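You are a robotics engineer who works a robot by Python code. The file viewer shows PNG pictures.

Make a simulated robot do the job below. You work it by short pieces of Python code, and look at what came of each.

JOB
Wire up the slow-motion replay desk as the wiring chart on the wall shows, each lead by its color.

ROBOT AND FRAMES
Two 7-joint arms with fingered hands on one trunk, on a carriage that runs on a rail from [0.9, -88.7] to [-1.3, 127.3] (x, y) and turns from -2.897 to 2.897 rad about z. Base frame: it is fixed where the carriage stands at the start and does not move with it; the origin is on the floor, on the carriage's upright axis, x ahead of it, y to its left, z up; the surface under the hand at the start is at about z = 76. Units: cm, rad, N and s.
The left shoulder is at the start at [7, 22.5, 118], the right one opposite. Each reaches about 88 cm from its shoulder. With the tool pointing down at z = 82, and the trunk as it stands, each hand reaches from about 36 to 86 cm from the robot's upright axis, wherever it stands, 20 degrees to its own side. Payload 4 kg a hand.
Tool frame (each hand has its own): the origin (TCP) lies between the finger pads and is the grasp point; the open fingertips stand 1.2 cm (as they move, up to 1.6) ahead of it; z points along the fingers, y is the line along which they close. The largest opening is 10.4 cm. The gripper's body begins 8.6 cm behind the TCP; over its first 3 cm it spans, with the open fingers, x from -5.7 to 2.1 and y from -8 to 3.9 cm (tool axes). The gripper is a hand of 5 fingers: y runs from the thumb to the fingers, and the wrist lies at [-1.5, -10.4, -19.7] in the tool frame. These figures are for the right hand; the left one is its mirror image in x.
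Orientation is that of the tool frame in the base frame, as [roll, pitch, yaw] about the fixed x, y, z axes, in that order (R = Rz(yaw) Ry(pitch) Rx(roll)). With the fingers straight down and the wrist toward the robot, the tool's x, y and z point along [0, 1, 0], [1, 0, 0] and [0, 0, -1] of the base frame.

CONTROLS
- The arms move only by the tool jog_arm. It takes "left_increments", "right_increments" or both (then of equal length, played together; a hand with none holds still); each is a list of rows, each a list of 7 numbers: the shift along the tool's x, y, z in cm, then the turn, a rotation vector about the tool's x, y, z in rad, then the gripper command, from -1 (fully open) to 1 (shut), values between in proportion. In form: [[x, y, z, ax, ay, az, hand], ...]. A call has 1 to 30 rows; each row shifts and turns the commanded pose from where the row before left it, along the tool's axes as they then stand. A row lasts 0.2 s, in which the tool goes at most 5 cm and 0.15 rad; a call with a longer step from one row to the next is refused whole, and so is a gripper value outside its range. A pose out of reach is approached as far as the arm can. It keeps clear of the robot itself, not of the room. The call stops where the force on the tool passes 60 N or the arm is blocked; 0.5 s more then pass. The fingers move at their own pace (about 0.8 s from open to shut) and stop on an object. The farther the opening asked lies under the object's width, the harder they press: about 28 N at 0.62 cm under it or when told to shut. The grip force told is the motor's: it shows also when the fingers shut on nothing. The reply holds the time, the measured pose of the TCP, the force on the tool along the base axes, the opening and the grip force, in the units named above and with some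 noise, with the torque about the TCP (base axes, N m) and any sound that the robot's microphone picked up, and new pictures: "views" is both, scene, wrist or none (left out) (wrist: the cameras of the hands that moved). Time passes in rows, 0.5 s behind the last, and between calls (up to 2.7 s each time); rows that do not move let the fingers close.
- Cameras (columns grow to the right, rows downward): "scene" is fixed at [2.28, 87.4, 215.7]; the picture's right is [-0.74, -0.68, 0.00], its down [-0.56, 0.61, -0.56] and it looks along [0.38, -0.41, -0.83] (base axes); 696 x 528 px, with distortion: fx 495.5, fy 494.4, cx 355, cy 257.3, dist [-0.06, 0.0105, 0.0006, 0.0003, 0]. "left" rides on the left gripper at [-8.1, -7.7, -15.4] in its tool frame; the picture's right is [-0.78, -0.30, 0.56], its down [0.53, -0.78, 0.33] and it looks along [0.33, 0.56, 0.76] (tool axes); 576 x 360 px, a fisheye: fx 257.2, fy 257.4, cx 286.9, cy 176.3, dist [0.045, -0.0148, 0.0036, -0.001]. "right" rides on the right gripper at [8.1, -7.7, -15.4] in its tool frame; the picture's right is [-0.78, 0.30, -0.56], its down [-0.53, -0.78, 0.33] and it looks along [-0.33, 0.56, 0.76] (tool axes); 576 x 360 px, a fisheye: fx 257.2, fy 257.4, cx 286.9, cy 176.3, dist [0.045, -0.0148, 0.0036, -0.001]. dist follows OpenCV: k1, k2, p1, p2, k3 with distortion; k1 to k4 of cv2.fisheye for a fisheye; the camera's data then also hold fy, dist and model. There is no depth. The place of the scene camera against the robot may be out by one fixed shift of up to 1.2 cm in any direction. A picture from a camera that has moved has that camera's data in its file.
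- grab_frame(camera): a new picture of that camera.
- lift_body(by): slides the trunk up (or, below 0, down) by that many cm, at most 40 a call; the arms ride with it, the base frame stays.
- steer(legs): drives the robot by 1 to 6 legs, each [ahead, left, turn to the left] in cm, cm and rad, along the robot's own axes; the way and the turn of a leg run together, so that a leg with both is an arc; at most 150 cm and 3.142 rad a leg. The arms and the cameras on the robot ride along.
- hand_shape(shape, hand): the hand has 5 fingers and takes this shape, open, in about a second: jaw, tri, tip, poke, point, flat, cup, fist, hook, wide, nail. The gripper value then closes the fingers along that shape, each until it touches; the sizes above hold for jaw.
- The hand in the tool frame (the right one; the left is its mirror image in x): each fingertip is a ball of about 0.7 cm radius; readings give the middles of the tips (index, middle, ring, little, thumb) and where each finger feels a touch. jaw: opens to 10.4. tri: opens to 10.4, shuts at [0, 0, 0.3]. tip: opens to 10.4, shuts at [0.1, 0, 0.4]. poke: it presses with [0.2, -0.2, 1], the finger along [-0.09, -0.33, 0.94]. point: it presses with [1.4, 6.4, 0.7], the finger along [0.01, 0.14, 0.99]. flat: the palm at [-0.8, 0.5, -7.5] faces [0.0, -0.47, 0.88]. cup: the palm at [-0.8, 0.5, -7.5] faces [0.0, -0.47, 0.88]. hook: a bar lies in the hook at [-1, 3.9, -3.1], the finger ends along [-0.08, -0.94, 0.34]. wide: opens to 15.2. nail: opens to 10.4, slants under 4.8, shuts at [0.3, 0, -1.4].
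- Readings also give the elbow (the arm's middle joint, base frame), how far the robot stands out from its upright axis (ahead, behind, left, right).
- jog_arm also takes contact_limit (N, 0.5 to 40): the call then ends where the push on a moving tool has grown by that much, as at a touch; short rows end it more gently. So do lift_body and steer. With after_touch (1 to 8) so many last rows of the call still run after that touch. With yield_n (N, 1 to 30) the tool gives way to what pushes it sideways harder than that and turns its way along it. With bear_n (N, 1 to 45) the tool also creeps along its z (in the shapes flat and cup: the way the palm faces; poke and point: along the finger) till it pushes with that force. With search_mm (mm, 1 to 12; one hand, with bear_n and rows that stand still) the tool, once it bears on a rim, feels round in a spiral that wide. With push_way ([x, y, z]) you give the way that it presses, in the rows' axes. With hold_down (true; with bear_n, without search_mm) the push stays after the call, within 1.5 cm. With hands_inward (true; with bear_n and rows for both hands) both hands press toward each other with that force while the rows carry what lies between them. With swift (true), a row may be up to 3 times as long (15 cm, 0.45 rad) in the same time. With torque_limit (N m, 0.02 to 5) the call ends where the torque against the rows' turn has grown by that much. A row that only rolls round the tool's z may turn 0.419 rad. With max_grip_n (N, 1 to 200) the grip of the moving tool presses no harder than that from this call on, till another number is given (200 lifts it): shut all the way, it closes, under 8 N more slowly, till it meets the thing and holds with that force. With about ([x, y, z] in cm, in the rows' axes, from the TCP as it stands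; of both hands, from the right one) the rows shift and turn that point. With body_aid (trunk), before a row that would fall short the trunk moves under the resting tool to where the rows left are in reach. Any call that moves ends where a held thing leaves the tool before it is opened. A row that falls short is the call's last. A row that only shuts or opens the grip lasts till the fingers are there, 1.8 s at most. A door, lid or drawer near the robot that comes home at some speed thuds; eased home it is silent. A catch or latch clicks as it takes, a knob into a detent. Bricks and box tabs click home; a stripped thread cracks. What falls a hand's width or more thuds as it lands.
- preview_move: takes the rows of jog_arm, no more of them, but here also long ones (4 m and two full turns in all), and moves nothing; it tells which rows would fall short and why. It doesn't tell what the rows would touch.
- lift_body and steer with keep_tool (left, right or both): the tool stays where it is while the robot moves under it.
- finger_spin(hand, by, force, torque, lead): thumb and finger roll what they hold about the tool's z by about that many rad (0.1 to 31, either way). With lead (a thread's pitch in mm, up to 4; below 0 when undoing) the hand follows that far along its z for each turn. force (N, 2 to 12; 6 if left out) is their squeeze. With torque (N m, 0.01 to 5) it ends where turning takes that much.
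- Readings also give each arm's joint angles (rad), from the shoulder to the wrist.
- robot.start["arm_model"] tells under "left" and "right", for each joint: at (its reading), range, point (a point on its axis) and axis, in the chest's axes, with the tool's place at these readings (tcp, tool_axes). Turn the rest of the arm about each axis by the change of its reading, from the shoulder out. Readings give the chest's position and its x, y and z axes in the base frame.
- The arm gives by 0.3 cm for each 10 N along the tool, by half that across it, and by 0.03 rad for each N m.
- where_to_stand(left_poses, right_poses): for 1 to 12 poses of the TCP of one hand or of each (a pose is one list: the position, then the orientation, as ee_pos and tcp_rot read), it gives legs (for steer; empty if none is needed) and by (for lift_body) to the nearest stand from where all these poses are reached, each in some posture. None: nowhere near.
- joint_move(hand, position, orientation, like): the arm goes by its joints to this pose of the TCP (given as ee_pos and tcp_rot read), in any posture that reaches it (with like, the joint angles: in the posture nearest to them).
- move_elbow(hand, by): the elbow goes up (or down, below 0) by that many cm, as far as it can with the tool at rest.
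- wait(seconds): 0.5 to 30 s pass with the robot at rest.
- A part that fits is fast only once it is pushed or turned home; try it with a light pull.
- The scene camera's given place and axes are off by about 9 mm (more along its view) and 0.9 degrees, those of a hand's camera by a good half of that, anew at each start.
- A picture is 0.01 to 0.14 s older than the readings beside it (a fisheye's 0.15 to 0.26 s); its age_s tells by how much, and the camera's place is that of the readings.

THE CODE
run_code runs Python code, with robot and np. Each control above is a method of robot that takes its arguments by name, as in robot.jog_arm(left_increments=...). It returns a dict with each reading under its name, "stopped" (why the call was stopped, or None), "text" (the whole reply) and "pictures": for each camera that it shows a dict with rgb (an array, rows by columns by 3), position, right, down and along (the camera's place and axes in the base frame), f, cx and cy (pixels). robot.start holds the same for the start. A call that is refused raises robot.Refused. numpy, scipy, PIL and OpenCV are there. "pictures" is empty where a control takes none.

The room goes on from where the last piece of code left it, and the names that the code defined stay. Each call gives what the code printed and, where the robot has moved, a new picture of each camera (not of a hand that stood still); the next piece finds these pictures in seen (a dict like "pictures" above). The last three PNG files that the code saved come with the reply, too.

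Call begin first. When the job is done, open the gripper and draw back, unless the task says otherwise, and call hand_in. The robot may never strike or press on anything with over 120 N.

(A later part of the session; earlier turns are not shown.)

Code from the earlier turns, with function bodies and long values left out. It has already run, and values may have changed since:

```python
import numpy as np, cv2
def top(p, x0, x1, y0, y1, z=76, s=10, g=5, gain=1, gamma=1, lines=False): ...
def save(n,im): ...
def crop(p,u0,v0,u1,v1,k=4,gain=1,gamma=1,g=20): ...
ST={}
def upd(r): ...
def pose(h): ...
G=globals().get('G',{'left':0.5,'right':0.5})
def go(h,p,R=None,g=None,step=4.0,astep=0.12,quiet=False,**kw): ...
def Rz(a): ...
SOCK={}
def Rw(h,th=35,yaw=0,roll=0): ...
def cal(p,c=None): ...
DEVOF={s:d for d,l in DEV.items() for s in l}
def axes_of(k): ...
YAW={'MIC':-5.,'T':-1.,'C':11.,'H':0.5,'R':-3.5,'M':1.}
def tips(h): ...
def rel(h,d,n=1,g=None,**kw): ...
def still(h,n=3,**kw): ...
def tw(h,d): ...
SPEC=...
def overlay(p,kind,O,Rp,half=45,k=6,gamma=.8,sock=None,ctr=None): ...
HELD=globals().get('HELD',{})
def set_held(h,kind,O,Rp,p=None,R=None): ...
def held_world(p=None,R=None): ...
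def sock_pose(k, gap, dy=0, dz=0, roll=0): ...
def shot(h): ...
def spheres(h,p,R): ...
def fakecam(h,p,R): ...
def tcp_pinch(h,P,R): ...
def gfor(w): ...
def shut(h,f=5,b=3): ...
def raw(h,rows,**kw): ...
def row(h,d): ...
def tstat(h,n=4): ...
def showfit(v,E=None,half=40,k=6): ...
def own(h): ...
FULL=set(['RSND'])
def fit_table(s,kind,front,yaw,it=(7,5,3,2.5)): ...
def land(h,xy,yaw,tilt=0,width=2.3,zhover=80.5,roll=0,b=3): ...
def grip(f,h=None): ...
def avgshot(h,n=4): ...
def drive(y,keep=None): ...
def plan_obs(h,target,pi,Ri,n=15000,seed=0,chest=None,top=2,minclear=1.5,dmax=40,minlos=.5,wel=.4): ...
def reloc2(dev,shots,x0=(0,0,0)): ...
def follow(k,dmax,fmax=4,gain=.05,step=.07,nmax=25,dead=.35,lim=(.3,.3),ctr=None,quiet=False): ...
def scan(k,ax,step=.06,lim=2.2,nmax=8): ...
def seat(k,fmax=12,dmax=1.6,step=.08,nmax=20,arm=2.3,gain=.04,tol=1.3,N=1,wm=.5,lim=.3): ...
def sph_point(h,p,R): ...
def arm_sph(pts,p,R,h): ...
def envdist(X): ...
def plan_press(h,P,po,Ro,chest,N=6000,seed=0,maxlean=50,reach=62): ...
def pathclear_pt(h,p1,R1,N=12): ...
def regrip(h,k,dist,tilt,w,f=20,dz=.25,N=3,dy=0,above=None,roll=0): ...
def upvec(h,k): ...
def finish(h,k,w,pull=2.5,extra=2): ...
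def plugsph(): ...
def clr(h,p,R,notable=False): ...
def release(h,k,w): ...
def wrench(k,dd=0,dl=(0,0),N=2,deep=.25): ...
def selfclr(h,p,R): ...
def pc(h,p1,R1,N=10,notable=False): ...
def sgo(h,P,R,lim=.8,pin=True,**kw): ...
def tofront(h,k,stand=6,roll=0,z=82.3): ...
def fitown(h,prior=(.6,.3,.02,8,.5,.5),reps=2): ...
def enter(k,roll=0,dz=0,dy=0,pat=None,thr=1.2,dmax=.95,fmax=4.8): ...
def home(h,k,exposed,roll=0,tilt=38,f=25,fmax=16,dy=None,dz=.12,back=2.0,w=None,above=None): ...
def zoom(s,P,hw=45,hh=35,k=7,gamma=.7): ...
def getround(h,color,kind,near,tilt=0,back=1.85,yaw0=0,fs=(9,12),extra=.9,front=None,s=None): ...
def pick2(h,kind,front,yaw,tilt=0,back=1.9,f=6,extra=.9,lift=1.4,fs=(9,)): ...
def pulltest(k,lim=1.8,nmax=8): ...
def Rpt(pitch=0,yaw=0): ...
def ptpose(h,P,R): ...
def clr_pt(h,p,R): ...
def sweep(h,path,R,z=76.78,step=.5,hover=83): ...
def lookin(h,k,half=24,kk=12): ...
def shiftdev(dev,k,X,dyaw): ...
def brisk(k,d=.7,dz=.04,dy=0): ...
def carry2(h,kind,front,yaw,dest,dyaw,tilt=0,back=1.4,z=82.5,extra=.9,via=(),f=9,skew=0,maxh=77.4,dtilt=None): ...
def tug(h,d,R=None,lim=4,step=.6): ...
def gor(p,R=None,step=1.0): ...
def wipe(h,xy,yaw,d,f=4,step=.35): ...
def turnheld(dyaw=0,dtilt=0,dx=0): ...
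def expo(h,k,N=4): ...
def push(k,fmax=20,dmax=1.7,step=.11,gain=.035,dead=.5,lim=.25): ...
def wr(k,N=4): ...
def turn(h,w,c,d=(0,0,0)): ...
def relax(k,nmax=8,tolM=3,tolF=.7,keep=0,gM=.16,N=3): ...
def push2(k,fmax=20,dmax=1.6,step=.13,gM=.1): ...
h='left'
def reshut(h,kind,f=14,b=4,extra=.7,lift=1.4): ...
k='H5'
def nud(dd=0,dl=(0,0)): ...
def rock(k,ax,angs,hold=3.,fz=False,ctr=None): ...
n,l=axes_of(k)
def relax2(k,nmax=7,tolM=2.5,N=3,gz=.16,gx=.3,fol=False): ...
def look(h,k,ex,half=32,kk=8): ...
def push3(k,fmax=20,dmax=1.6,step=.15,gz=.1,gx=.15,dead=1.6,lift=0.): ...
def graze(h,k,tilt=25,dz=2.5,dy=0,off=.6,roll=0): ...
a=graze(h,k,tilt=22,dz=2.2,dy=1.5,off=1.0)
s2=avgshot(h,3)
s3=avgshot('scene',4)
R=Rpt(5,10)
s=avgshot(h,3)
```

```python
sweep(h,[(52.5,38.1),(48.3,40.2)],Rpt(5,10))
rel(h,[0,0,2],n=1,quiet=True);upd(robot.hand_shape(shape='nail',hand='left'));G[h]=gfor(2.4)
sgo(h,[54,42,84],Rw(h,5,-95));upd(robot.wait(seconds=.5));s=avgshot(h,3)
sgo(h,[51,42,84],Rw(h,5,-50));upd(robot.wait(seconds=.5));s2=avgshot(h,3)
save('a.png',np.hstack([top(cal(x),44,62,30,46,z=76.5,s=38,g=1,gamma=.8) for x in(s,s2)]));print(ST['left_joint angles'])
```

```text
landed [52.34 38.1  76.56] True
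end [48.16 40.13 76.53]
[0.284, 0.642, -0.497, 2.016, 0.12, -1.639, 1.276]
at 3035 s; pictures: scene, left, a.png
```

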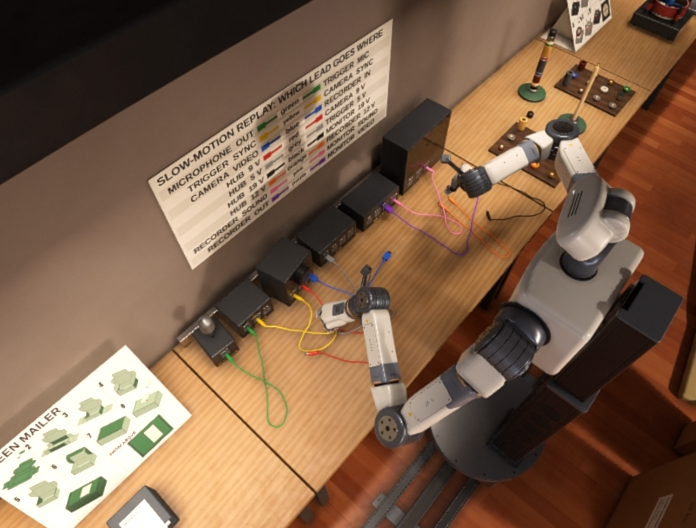

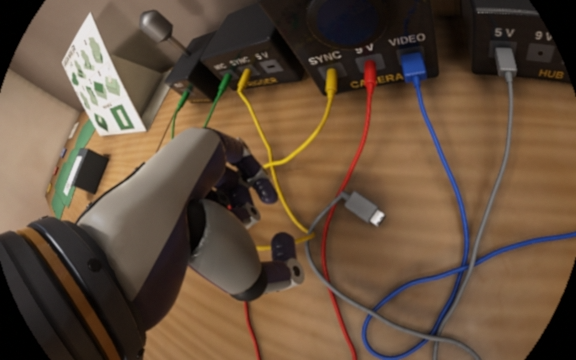

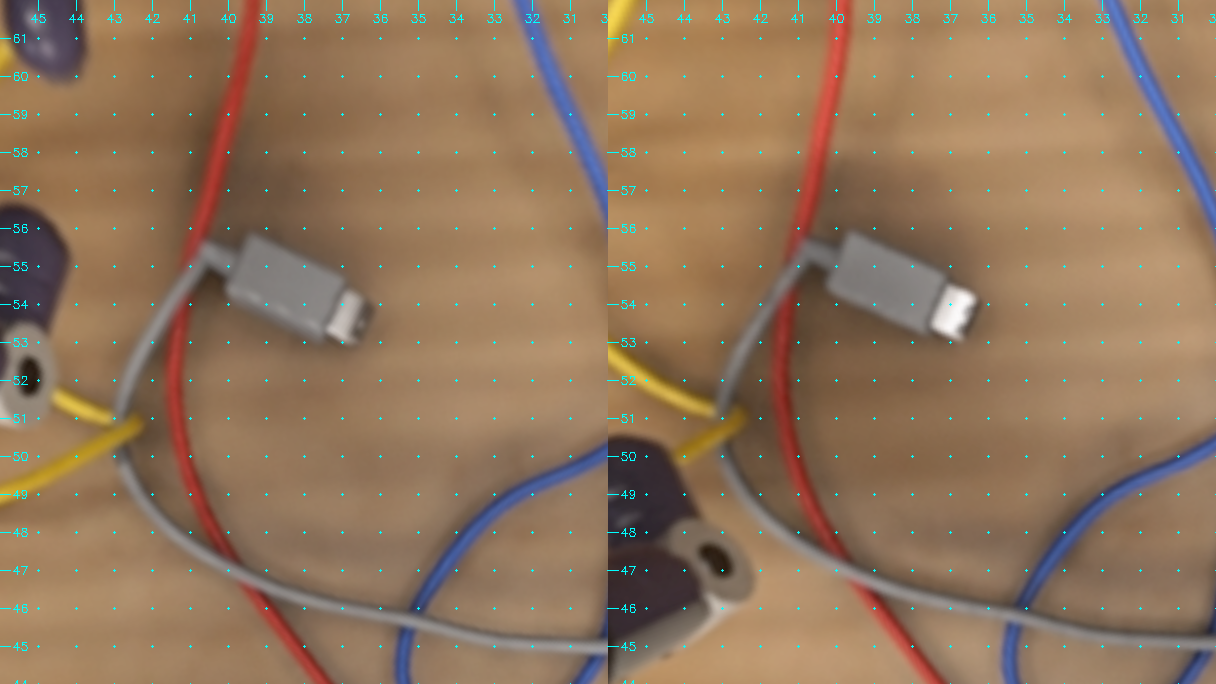

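```python
sgo(h,[54.5,38.5,82],Rw(h,0,-104))
carry2(h,'usb',(53.9,37.2),-115,(58,35.3),-70,tilt=0,back=1.45,z=78.8,extra=1.1,f=8,skew=11)
G[h]=gfor(2.4);sgo(h,[57,38.5,82.5],Rw(h,5,-70));upd(robot.wait(seconds=.5));s=avgshot(h,3)
save('a.png',top(cal(s),48,66,27,45,z=76.5,s=42,g=1,gamma=.8));print(ST['left_joint angles'])
```

```text
left p=[54.46 38.85 77.88] F=[ 0.5 -0.2  0. ] w=2.70 gf=0.0 err 0.31 cm 0.008 rad
left p=[54.83 38.8  75.36] F=[-0.39  0.25  2.45] w=2.66 gf=0.0 | left_touch: [[-0.62, 1.7, -0.65], -, -, -, -]
tips [56.75 38.13 76.77 52.75 39.14 76.93]
left p=[54.84 38.78 75.36] F=[ 0.52 -0.15  2.4 ] w=1.22 gf=8.3 | left_touch: [[-0.18, 1.06, -1.09], -, -, -, [-0.25, -0.87, -1.39]]
tips [56.04 38.18 76.72 53.32 38.81 76.88]
left p=[57.69 35.6  78.54] F=[-0.6  0.1  0.5] w=1.19 gf=8.2 | left_touch: [[-0.2, 0.84, -1.15], -, -, -, [-0.29, -0.99, -1.43]] err 0.33 cm 0.005 rad
[0.387, 0.557, -0.513, 1.805, 0.225, -1.375, 0.927]
at 3059 s; pictures: scene, left, a.png
```

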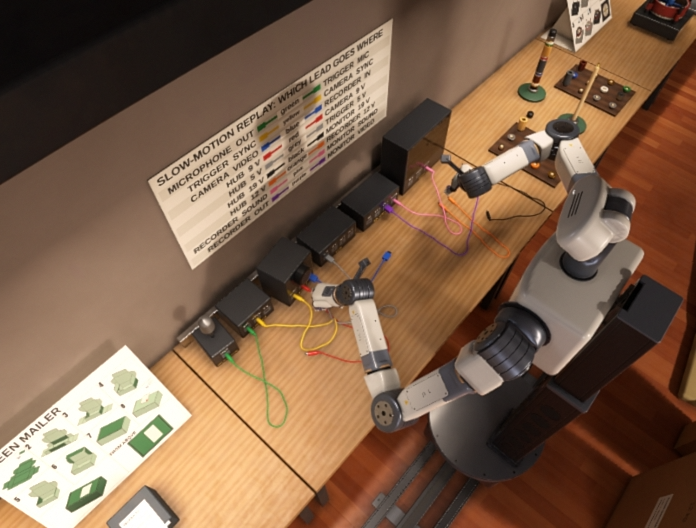

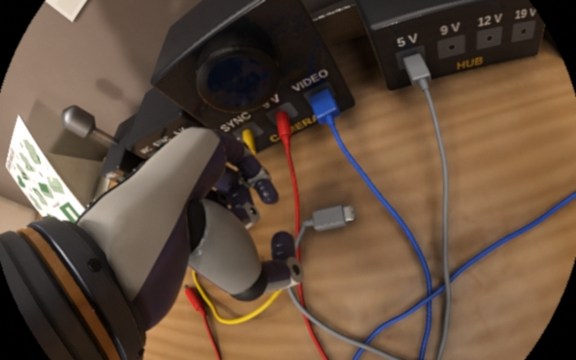

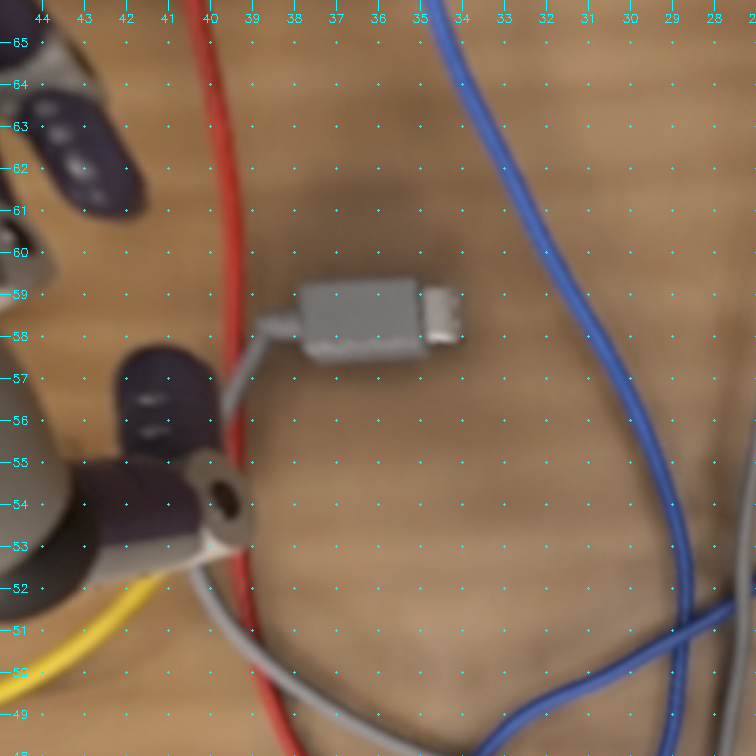

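```python
O,yw,E=fit_table(s,'usb',np.array([58.5,34.95]),-86);im0=overlay(cal(s),'usb',O,Rz(yw),half=36,k=8,gamma=.7)
P=O[:2]-Rz(yw)[:2,0]*1.8;R=Rw(h,0,yw);print(clr(h,tcp_pinch(h,[*P,76.7],R),R,True),clr(h,tcp_pinch(h,[*P,80.5],R),R,True))
save('b.png',im0)
pick2(h,'usb',O[:2],yw,tilt=0,back=1.8,f=7,extra=.8,fs=(10,13))
```

```text
on table: front [58.49 34.94] yaw -86.6 n 87
[(0.87, 'plug', 7), (3.34, 'lens', 8)] [(2.24, 'plug', 6), (2.63, 'lens', 7)]
left p=[58.48 36.95 75.37] F=[-0.26  0.14  2.11] w=2.39 gf=0.0 | left_touch: [[-0.61, 1.56, -0.68], -, -, -, [-0.17, -1.95, -0.63]]
tips [60.38 36.83 76.78 56.55 36.64 76.88]
left p=[58.49 36.93 75.37] F=[0.54 0.36 2.75] w=1.31 gf=7.1 | left_touch: [[-0.16, 0.99, -1.04], -, -, -, [-0.32, -0.93, -1.35]]
tips [59.83 36.69 76.79 57.04 36.49 76.82]
on table: front [58.67 35.32] yaw -89.9 n 77
grip 9.8 1.14
grip 13.6 1.13
touch [ 0.03  0.83 -1.   -0.11 -0.87 -1.02] w,gf [ 1.13 13.23] tips [-0.35  1.3  -1.24 -0.36 -1.46 -1.46] others []
O [-1.73 -0.01 -1.07] axis [-1.   -0.06  0.  ]
at 3072 s; pictures: scene, left, b.png, a.png
```

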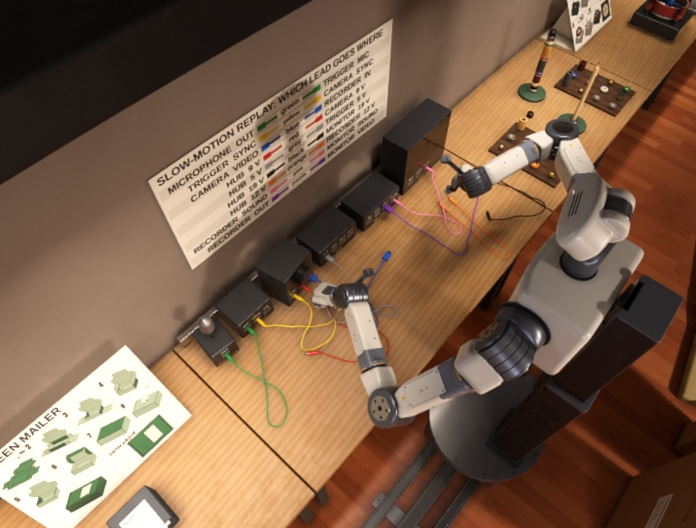

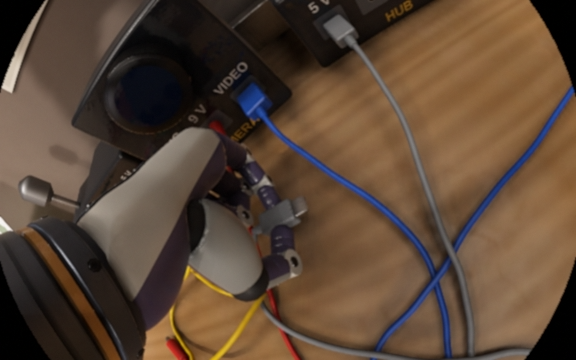

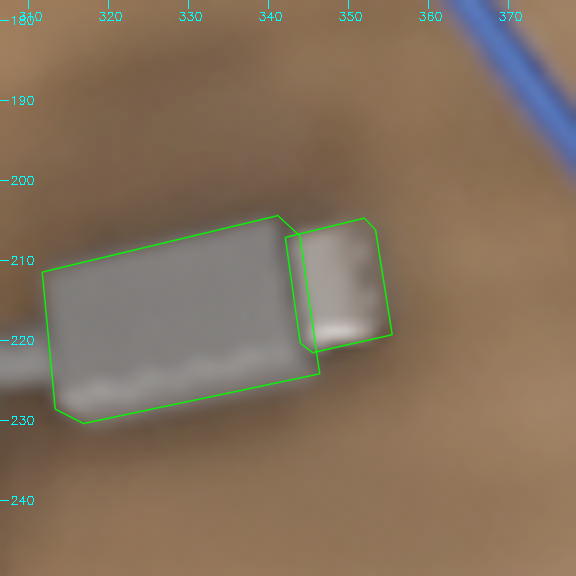

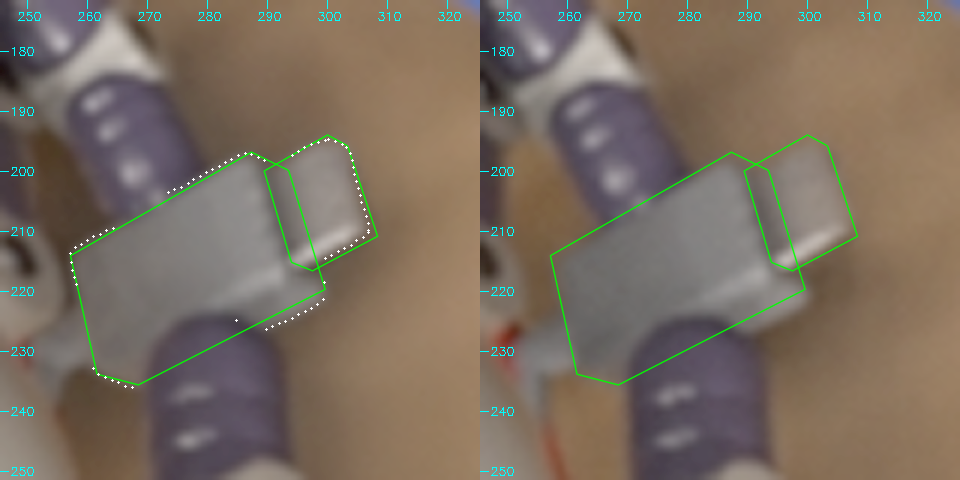

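```python
k='T5';n,l=axes_of(k)
for ro in(-4,0,4):
    print(ro,clr(h,*sock_pose(k,.3,roll=ro)),clr(h,*sock_pose(k,-.45,roll=ro)))
X,r_=spheres(h,*sock_pose(k,-.45));D=envdist(X)
for i in range(len(X)): print(i,X[i].round(1),r_[i],round(D['C'][i]-r_[i],1),round(D['T'][i]-r_[i],1))
for ti in(0,10,15,20,30,38):
    R=Rw(h,ti,YAW['T']);p=tcp_pinch(h,SOCK[k]-n*2.3+[0,0,.3],R);X,r_=spheres(h,p,R);D=envdist(X);print(ti,{a:round((D[a]-r_).min(),2) for a in('C','T','lens')},clr(h,p,R))
```

```text
-4 [(-0.31, 'C', 16), (0.36, 'plug', 6)] [(-0.52, 'C', 15), (0.37, 'plug', 6)]
0 [(-1.03, 'C', 15), (0.59, 'plug', 6)] [(-1.33, 'C', 15), (0.6, 'plug', 6)]
4 [(-1.68, 'C', 15), (0.82, 'plug', 6)] [(-2.07, 'C', 15), (0.73, 'T', 7)]
0 [67.8 54.  80.3] 0.8 6.8 1.1
1 [67.9 51.6 80.3] 0.8 4.4 1.0
2 [68.  49.2 80.6] 1.0 1.8 1.0
3 [68.3 48.8 82.9] 1.2 1.2 0.8
4 [68.7 48.6 85.4] 1.6 0.5 0.6
5 [68.1 49.3 87.9] 2.2 0.7 1.8
6 [68.  55.8 81.6] 0.9 8.4 1.0
7 [68.1 56.8 83.9] 1.1 9.2 0.7
8 [68.1 55.8 87.4] 1.4 7.9 2.2
9 [66.3 55.8 83.6] 1.1 8.5 2.5
10 [64.7 55.5 83.8] 1.1 8.5 4.0
11 [63.2 54.9 84.2] 1.1 8.4 5.5
12 [63.6 52.7 83.7] 1.0 6.3 5.2
13 [63.5 53.7 87.4] 1.8 6.4 5.2
14 [66.1 52.2 88.9] 3.6 2.5 2.3
15 [66.2 48.7 91.4] 4.0 -1.3 4.1
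16 [66.2 45.2 94.9] 4.7 -0.9 7.5
17 [66.3 42.3 98.6] 5.5 2.0 11.2
18 [76.3 44.6 95.2] 2.1 1.9 10.1
19 [72.7 44.9 95.4] 1.5 2.7 10.8
0 {'C': np.float64(-0.78), 'T': np.float64(0.85), 'lens': np.float64(2.51)} [(-0.78, 'C', 15), (0.39, 'plug', 6)]
10 {'C': np.float64(0.31), 'T': np.float64(1.4), 'lens': np.float64(2.68)} [(0.31, 'C', 16), (0.4, 'plug', 6)]
15 {'C': np.float64(1.08), 'T': np.float64(1.47), 'lens': np.float64(2.94)} [(0.4, 'plug', 6), (1.08, 'C', 16)]
20 {'C': np.float64(1.18), 'T': np.float64(1.46), 'lens': np.float64(3.3)} [(0.4, 'plug', 6), (1.18, 'C', 4)]
30 {'C': np.float64(1.49), 'T': np.float64(1.46), 'lens': np.float64(4.25)} [(0.39, 'plug', 6), (1.46, 'T', 0)]
38 {'C': np.float64(1.85), 'T': np.float64(1.45), 'lens': np.float64(5.14)} [(0.38, 'plug', 6), (1.45, 'T', 1)]
at 3072 s; pictures: none, as the robot has not moved
```

```python
raw(h,[row(h,[0,0,-.12])]*16,contact_limit=2);G[h]=gfor(2.4);still(h,n=4,quiet=True);rel(h,[0,0,3],n=3,quiet=True);HELD['on']=False
sgo(h,[57.5,39,82],Rw(h,10,-80));upd(robot.wait(seconds=.5));s=avgshot(h,3)
O,yw,E=fit_table(s,'usb',np.array([58.6,35.3]),-88);save('b.png',overlay(cal(s),'usb',O,Rz(yw),half=36,k=8,gamma=.7))
pick2(h,'usb',O[:2],yw,tilt=16,back=2.0,f=7,extra=.8,fs=(10,13))
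```

```text
on table: front [58.5  35.33] yaw -92.8 n 87
Traceback (most recent call last):
  File "code295", line 4, in <module>
    pick2(h,'usb',O[:2],yw,tilt=16,back=2.0,f=7,extra=.8,fs=(10,13))
    ~~~~~^^^^^^^^^^^^^^^^^^^^^^^^^^^^^^^^^^^^^^^^^^^^^^^^^^^^^^^^^^^
  File "code177", line 3, in pick2
    if c[0][0]<.4: raise Exception('no room %s'%c)
                   ^^^^^^^^^^^^^^^^^^^^^^^^^^^^^^^
Exception: no room [(-0.05, 'plug', 7), (2.67, 'lens', 8)]
at 3079 s; pictures: scene, left, b.png
```

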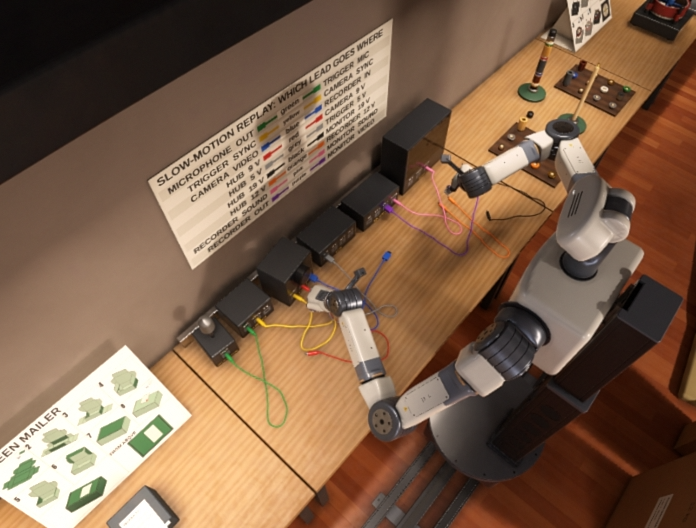

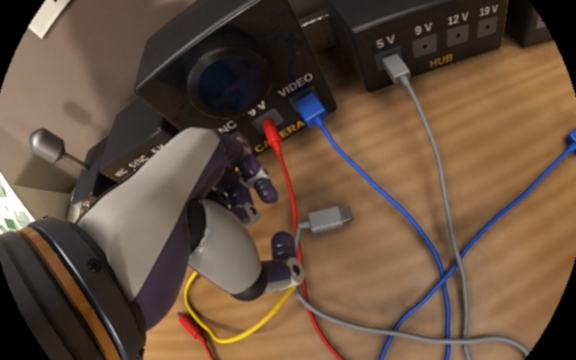

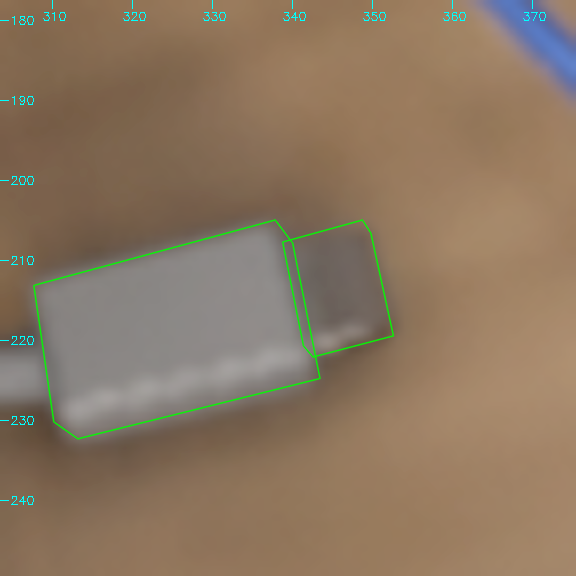

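```python
def pick3(h,kind,front,yaw,tilt=0,back=1.9,f=6,extra=.9,lift=1.4,fs=(9,),skew=0,lim=.3):
    P=np.array(front)-Rz(yaw)[:2,0]*back;R=Rw(h,tilt,yaw+skew);c=clr(h,tcp_pinch(h,[*P,76.7],R),R,True);print(c)
    if c[0][0]<lim: raise Exception('no room %s'%c)
    land(h,P,yaw+skew,tilt=tilt,width=SPEC[kind]['bw']+extra)
    if tips(h)[[0,4],2].max()>77.25: save('a.png',crop(shot(h),200,130,400,320,k=4,gamma=.7));raise Exception('not on the desk')
    shut(h,f=f,b=3);g0=avgshot(h,2);O,yw,E=fit_table(g0,kind,P+Rz(yaw+skew*.8)[:2,0]*back,yaw+skew*.8,it=(5,4,3,2.5));set_held(h,kind,O,Rz(yw),g0['tcp'],g0['R']);HELD['on']=True
    rel(h,[0,0,lift],n=4,quiet=True)
    for f in fs: grip(f)
    tstat(h,3);b=own(h);print('O',HELD['O'],'axis',HELD['R'][:,0]);save('a.png',np.hstack([showfit((g0,g0['tcp'],g0['R']),E),showfit(b)]))
pick3(h,'usb',O[:2],yw,tilt=16,back=1.85,f=7,extra=.9,fs=(10,13),skew=-5,lim=.2)
```

```text
[(0.23, 'plug', 7), (2.63, 'lens', 8)]
left p=[58.79 36.93 75.32] F=[-0.14  0.07  2.31] w=2.51 gf=0.1 | left_touch: [-, -, -, -, [0.23, -2.26, -0.64]]
tips [60.69 36.88 76.76 56.76 37.4  76.79]
left p=[58.68 37.   75.33] F=[-0.28 -0.11  2.51] w=1.14 gf=6.6 | left_touch: [[-0.03, 0.79, -0.95], -, -, -, [-0.18, -0.87, -1.26]]
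tips [59.97 36.87 76.63 57.18 37.34 76.84]
on table: front [58.52 35.59] yaw -97.1 n 82
grip 4.2 1.09
grip 6.0 1.06
touch [-0.2   0.8  -1.11 -0.2  -0.89 -1.29] w,gf [1.06 5.8 ] tips [-0.37  1.24 -1.35 -0.29 -1.53 -1.49] others []
O [-1.57 -0.02 -0.76] axis [-0.96  0.01  0.28]
at 3093 s; pictures: scene, left, a.png
```

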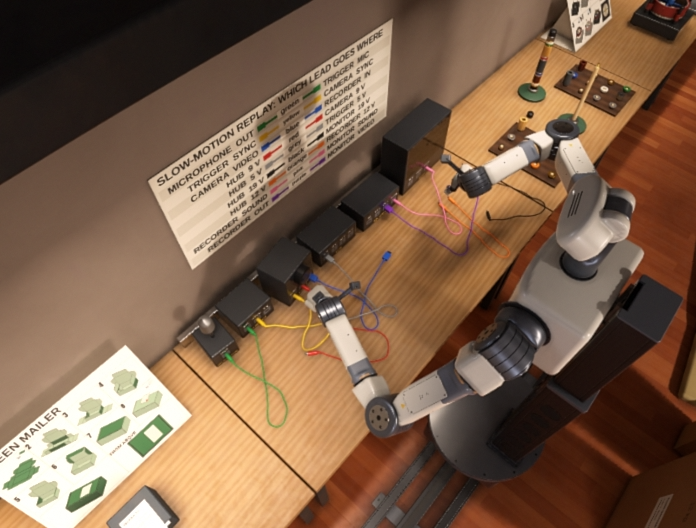

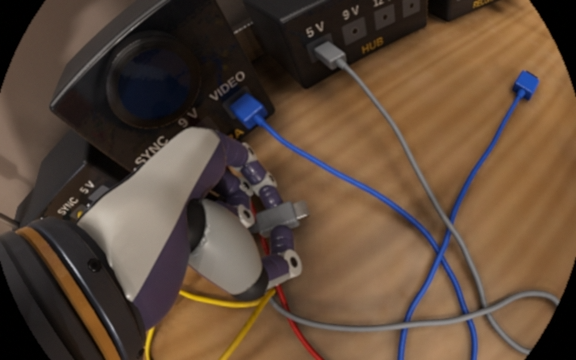

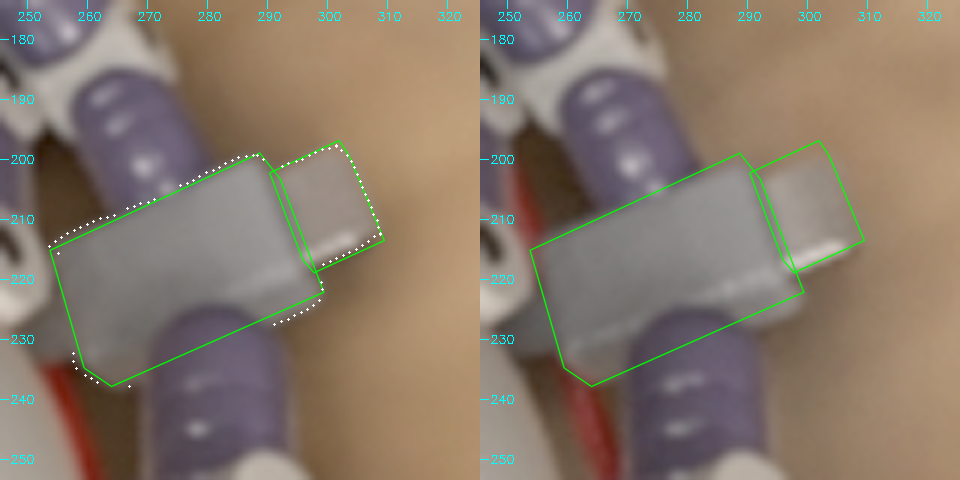

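```python
sgo(h,[58.3,35.6,78.2],Rw(h,16,-85),step=.6,astep=.05,lim=.2)
raw(h,[row(h,[0,0,-.12])]*16,contact_limit=2);G[h]=gfor(2.4);still(h,n=4,quiet=True);rel(h,[0,0,3],n=3,quiet=True);HELD['on']=False
sgo(h,[57.5,38.5,82],Rw(h,10,-80));upd(robot.wait(seconds=.5));s=avgshot(h,3)
save('a.png',top(cal(s),52,64,29,42,z=76.5,s=42,g=1,gamma=.8))
```

```text
at 3102 s; pictures: scene, left, a.png
```

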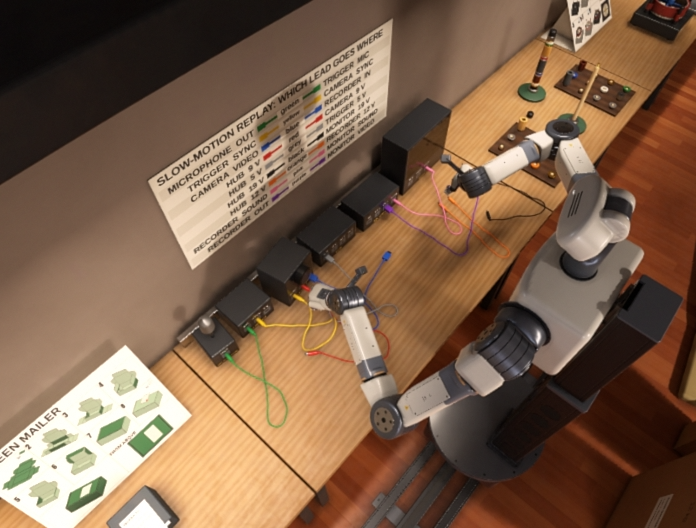

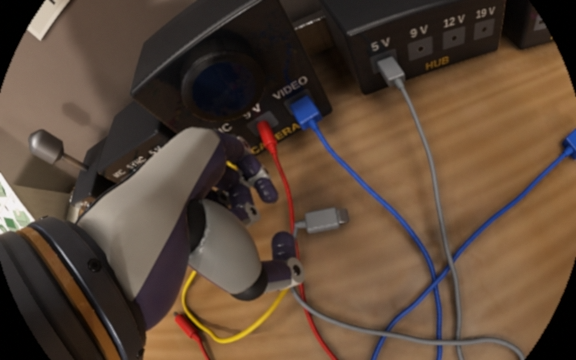

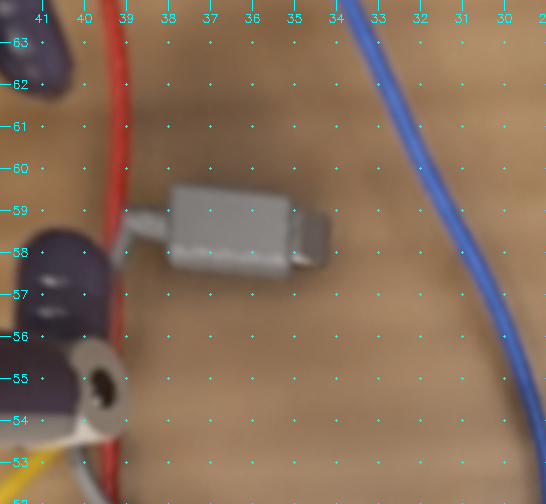

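```python
O,yw,E=fit_table(s,'usb',np.array([58.4,35.1]),-96)
pick3(h,'usb',O[:2],yw,tilt=0,back=2.2,f=7,extra=.8,fs=(10,13),lift=.8,lim=.2)
rel(h,[-.8,-1.3,0],n=3,quiet=True)
raw(h,[row(h,[0,0,-.1])]*12,contact_limit=1.5);still(h,n=3,bear_n=1.5,push_way=tw(h,[0,0,-1]))
p,R=pose(h);ax=Rz(yw)[:,1]
for i in range(5):
    p,R=pose(h);turn(h,-ax*3.2,R@np.array([-.2,0,-1.15]));r=still(h,n=2,quiet=True,bear_n=1.5,push_way=tw(h,[0,0,-1]));print(r['left_wrist_force'],r['left_grip_force'],r['left_gripper_width'])
g0=avgshot(h,2);O0,Rp=held_world(g0['tcp'],g0['R']);O,yw2,E=fit_table(g0,'usb',O0[:2],yw,it=(5,4,3,2.5));set_held(h,'usb',O,Rz(yw2),g0['tcp'],g0['R'])
rel(h,[0,0,1.5],n=4,quiet=True);tstat(h,4);b=own(h);print('O',HELD['O'],'axis',HELD['R'][:,0]);save('b.png',np.hstack([showfit((g0,g0['tcp'],g0['R']),E),showfit(b)]))
```

```text
on table: front [58.4  35.12] yaw -95.4 n 85
[(0.69, 'plug', 9), (3.16, 'lens', 8)]
left p=[58.87 37.59 75.32] F=[-0.25 -0.28  2.22] w=2.30 gf=0.0 | left_touch: [[-0.57, 1.51, -0.74], -, -, -, -]
tips [60.74 37.22 76.83 56.9  37.54 76.8 ]
left p=[58.88 37.59 75.3 ] F=[0.47 0.34 3.28] w=1.31 gf=7.4 | left_touch: [[-0.24, 1.04, -0.91], -, -, -, [-0.29, -0.88, -1.28]]
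tips [60.17 37.15 76.65 57.37 37.46 76.79]
on table: front [58.48 35.04] yaw -97.9 n 86
grip 10.4 1.14
grip 12.9 1.13
touch [ 0.    0.79 -0.98 -0.24 -0.86 -1.13] w,gf [ 1.13 13.3 ] tips [-0.26  1.39 -1.26 -0.26 -1.49 -1.5 ] others []
O [-2.51 -0.08 -1.08] axis [-1.   -0.05 -0.  ]
left p=[58.07 36.23 75.32] F=[-0.04 -0.07  0.57] w=1.13 gf=13.4 | left_touch: [[-0.1, 0.82, -1.04], -, -, -, [-0.17, -0.9, -1.24]]
[0.6, 0.4, 1.6] 13.1 1.14
[0.2, 0.9, 0.9] 12.9 1.14
[-0.8, 0.6, 1.1] 12.9 1.14
[-0.3, 1.3, 2.4] 13.2 1.14
[0.9, 1.0, 1.4] 13.4 1.14
on table: front [58.   33.59] yaw -90.5 n 85
touch [ 0.02  0.79 -1.   -0.21 -0.94 -1.23] w,gf [ 1.13 13.03] tips [-0.26  1.39 -1.26 -0.26 -1.49 -1.5 ] others []
O [-2.33  0.19 -0.45] axis [-0.96  0.08  0.27]
at 3127 s; pictures: scene, left, a.png, b.png
```

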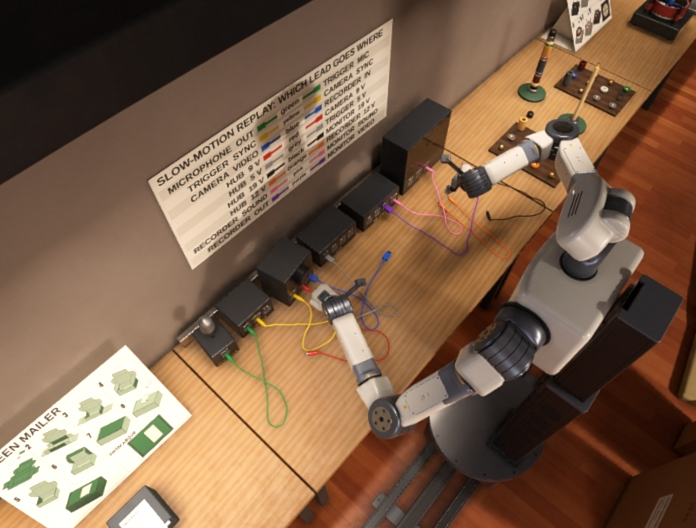

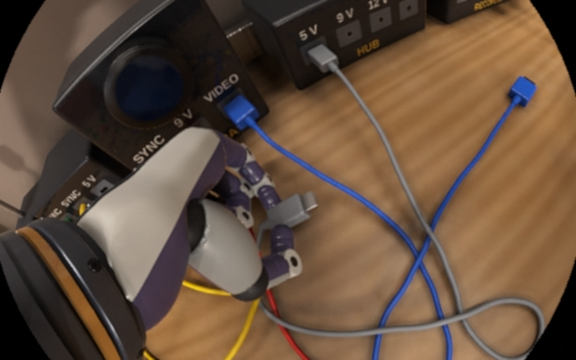

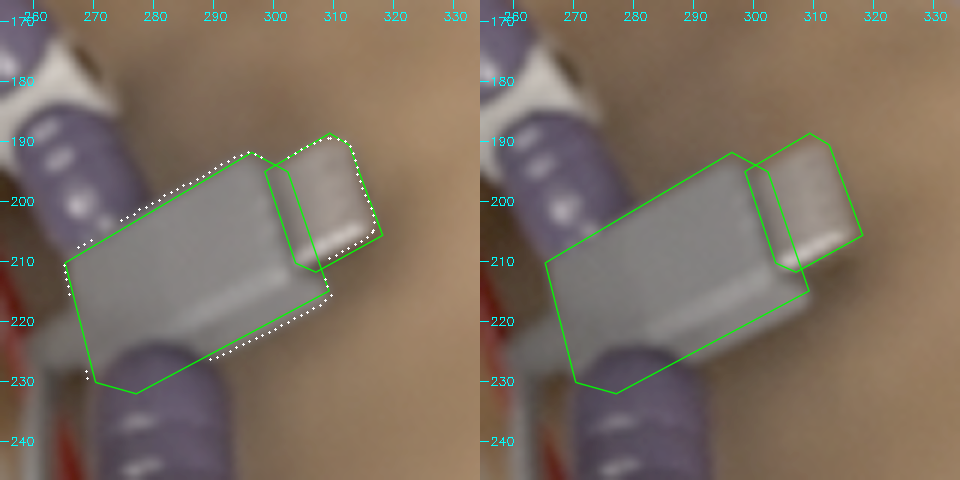

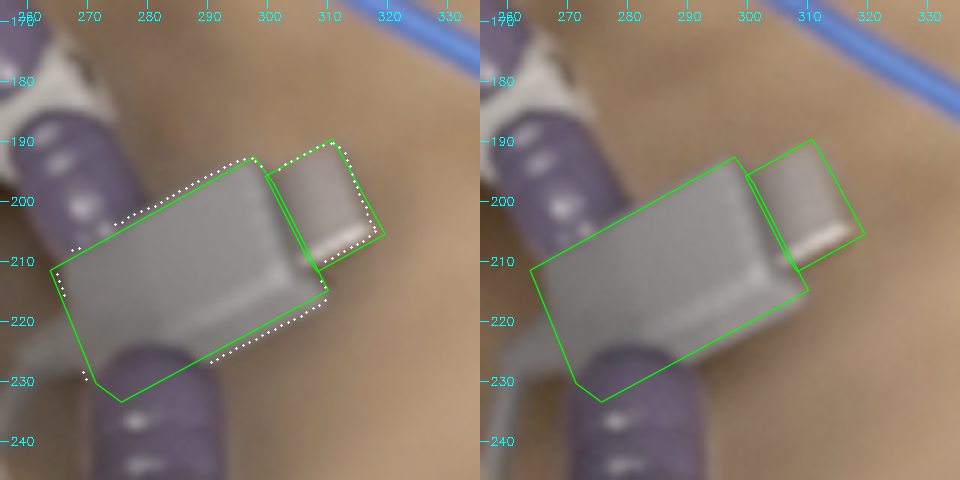

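```python
HELD['O']=np.array([-2.51,-.08,-1.08]);HELD['R']=np.array([[-1,-.05,0],[-.05,1,0],[0,0,-1.]]).T;u_,s_,v_=np.linalg.svd(HELD['R']);HELD['R']=u_@v_
b0=own(h)
p,R=pose(h);print(clr(h,p,R,True))
rel(h,[-.8,-1.0,0],n=2,quiet=True)
for i in range(3):
    p,R=pose(h);turn(h,-ax*3.,R@np.array([-.2,0,-1.15]))
p,R=pose(h);print('tilt',np.degrees(np.arccos(-R[2,2])),clr(h,p+[0,0,-1.6],R,True))
raw(h,[row(h,[0,0,-.1])]*20,contact_limit=1.5)
for b_ in(2.5,4,5):
    r=still(h,n=5,quiet=True,bear_n=b_,push_way=tw(h,[0,0,-1]));print(r['left_mean force'],r['left_grip_force'],r['left_gripper_width'],tips(h)[[0,4],2])
g0=own(h);rel(h,[0,0,2],n=4,quiet=True);tstat(h,3);b=own(h);save('a.png',np.hstack([showfit(x,half=34) for x in(b0,g0,b)]))
```

```text
[(1.6, 'plug', 11), (3.61, 'lens', 8)]
tilt 24.924459800675645 [(2.47, 'plug', 7), (4.52, 'lens', 8)]
[-0.1, -0.26, 1.66] 13.5 1.13 [76.78 77.01]
[0.01, -0.3, 3.3] 13.2 1.14 [76.87 76.94]
[-0.39, -0.35, 4.1] 13.1 1.16 [76.82 76.9 ]
touch [-0.17  0.79 -1.28 -0.32 -0.89 -1.4 ] w,gf [ 1.12 13.23] tips [-0.32  1.21 -1.4  -0.24 -1.39 -1.51] others []
at 3139 s; pictures: scene, left, a.png
```

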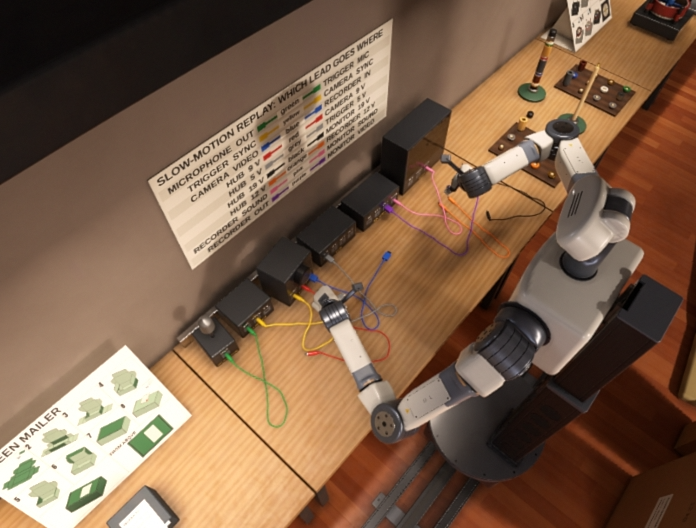

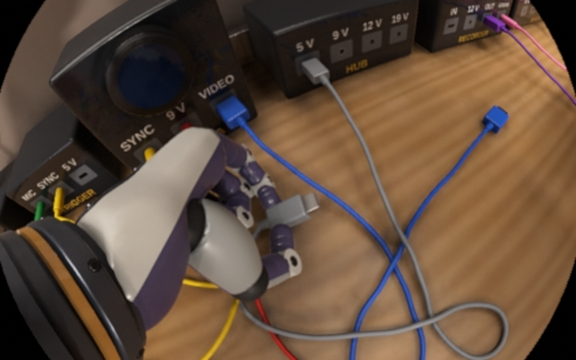

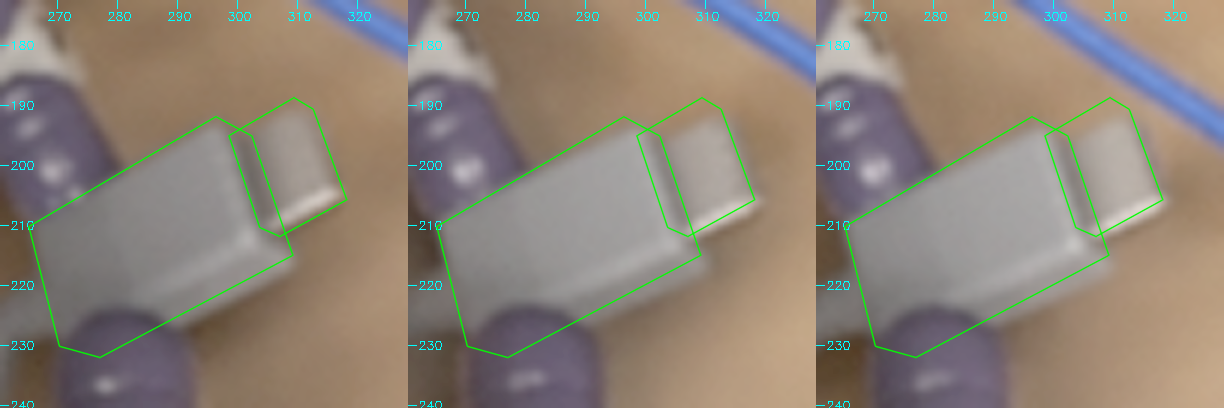

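```python
rel(h,[0,0,2.5],n=3,quiet=True)
sgo(h,[55,41,83],Rw(h,12,-25),step=1.2,astep=.07);tstat(h,2)
O_,Rp=held_world(*pose(h));res=plan_obs('right',O_,*pose('left'),dmax=27,top=3,minlos=.5)
print(pose('right')[0],ST['right_joint angles'])
```

```text
touch [-0.33  0.8  -1.29 -0.28 -0.88 -1.43] w,gf [ 1.12 13.1 ] tips [-0.32  1.21 -1.4  -0.24 -1.39 -1.51] others []
phi 77 el 11 d 20 los 2.0 az 37 e 14 roll -46 [69.03 29.9  89.23] elbow [31.89 -7.37 96.65]
phi 65 el 11 d 20 los 1.4 az 40 e -8 roll -46 [64.07 31.92 81.95] elbow [ 34.98  -9.86 100.46]
phi 66 el 10 d 20 los 1.4 az 30 e -0 roll -32 [65.69 29.53 83.71] elbow [29.02 -8.83 93.91]
[ 50.48 -10.84  98.68] [1.396, 0.878, -1.511, 2.222, 0.791, -2.011, 2.733]
at 3144 s; pictures: scene, left
```

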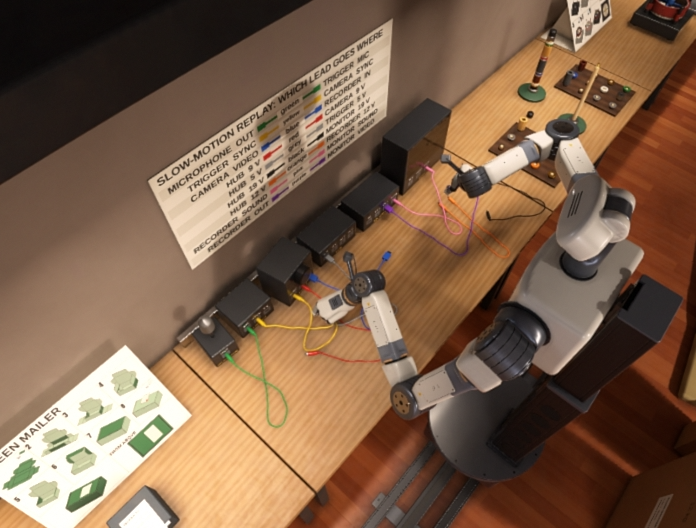

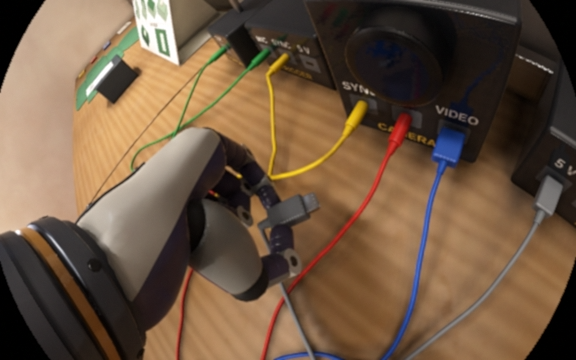

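```python
res=plan_obs('right',O_,*pose('left'),dmax=28,top=4,minlos=.8,minclear=3.5)
for p,R in res: print(clr('right',p,R),selfclr('right',p,R))
```

```text
phi 66 el 10 d 20 los 1.4 az 30 e -0 roll -32 [65.67 29.47 83.72] elbow [29.   -8.89 93.89]
phi 64 el 11 d 20 los 1.3 az 37 e 5 roll -48 [64.84 31.31 86.45] elbow [ 37.25 -11.2  104.36]
phi 59 el 11 d 20 los 1.0 az 38 e -3 roll -53 [63.2  32.14 83.92] elbow [ 35.83 -11.33 101.91]
phi 70 el 10 d 21 los 1.6 az 42 e 8 roll -68 [65.88 30.53 87.91] elbow [ 37.95 -12.15 106.03]
[(2.4, 'plug', 2), (3.53, 'H', 12)] 8.187788221357913
[(4.28, 'lens', 0), (4.69, 'plug', 2)] 4.1260102337604785
[(4.32, 'lens', 6), (4.9, 'plug', 2)] 4.649042491131102
[(4.29, 'C', 0), (4.62, 'lens', 0)] 3.21635349836689
at 3144 s; pictures: none, as the robot has not moved
```

```python
p,R=res[0];w=p+[-8,-16,5];print(pc('right',w,R));
sgo('right',w,R,pin=False,step=3);print(pc('right',p,R));sgo('right',p,R,pin=False,step=1.5,contact_limit=5);upd(robot.wait(seconds=.5))
def other(h,n=5):
    o='left' if h=='right' else 'right';b=avgshot(o,n);a=[shot(h) for i in range(3)][-1];return (b,a['tcp'],a['R'])
v1=own(h);v2=other(h);save('a.png',np.hstack([showfit(v1,half=36),showfit(v2,half=36)]));print(ST['right_joint angles'])
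```

```text
((9.8, 'table', 2), 16.1)
((2.4, 'plug', 2), 8.2)
[1.152, 0.103, -2.009, 1.002, -1.405, -0.661, 2.95]
at 3157 s; pictures: scene, right, a.png
```

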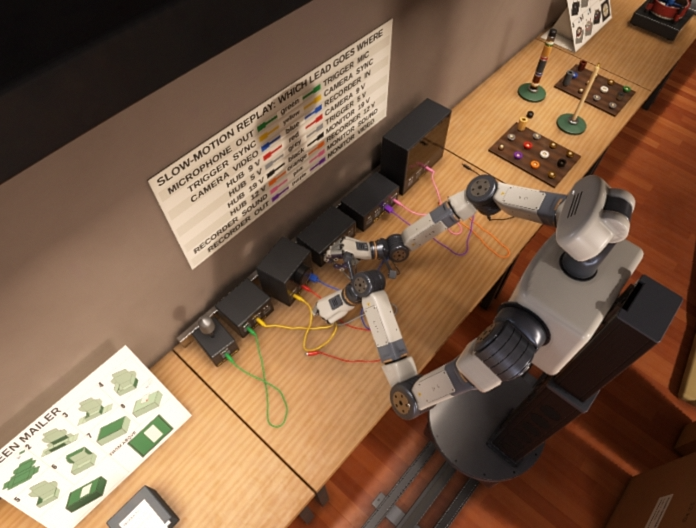

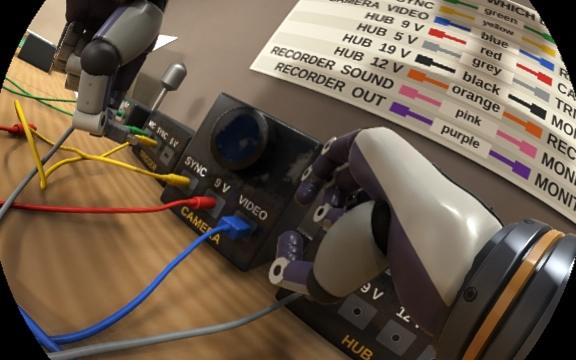

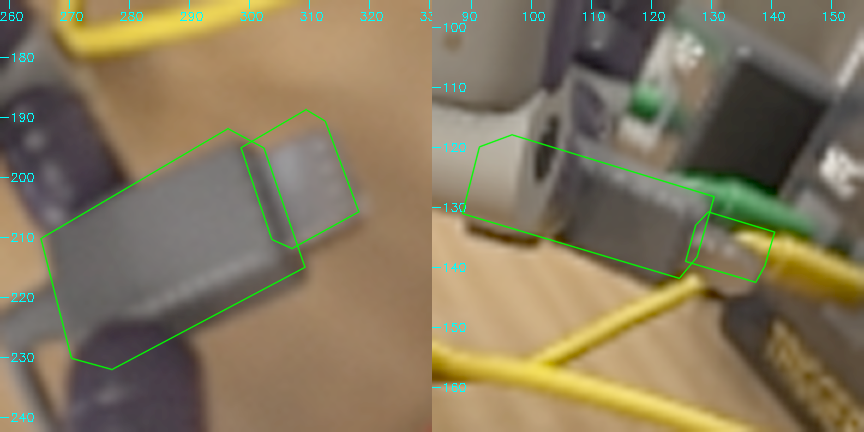

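```python
sgo(h,[51,41,81.5],Rw(h,12,-25),step=1.2);upd(robot.wait(seconds=.5));v3=other(h)
sgo(h,[51,42,81.5],Rw(h,12,-70),step=1.2,astep=.07);upd(robot.wait(seconds=.5));v4=other(h);v5=own(h)
save('a.png',np.hstack([showfit(v,half=30,k=7) for v in(v3,v4,v5)]))
save('b.png',np.hstack([overlay(cal(v[0]),None,held_world(v[1],v[2])[0],None,half=30,k=7,gamma=.6) for v in(v3,v4,v5)]))
```

```text
at 3162 s; pictures: scene, left, a.png, b.png
```

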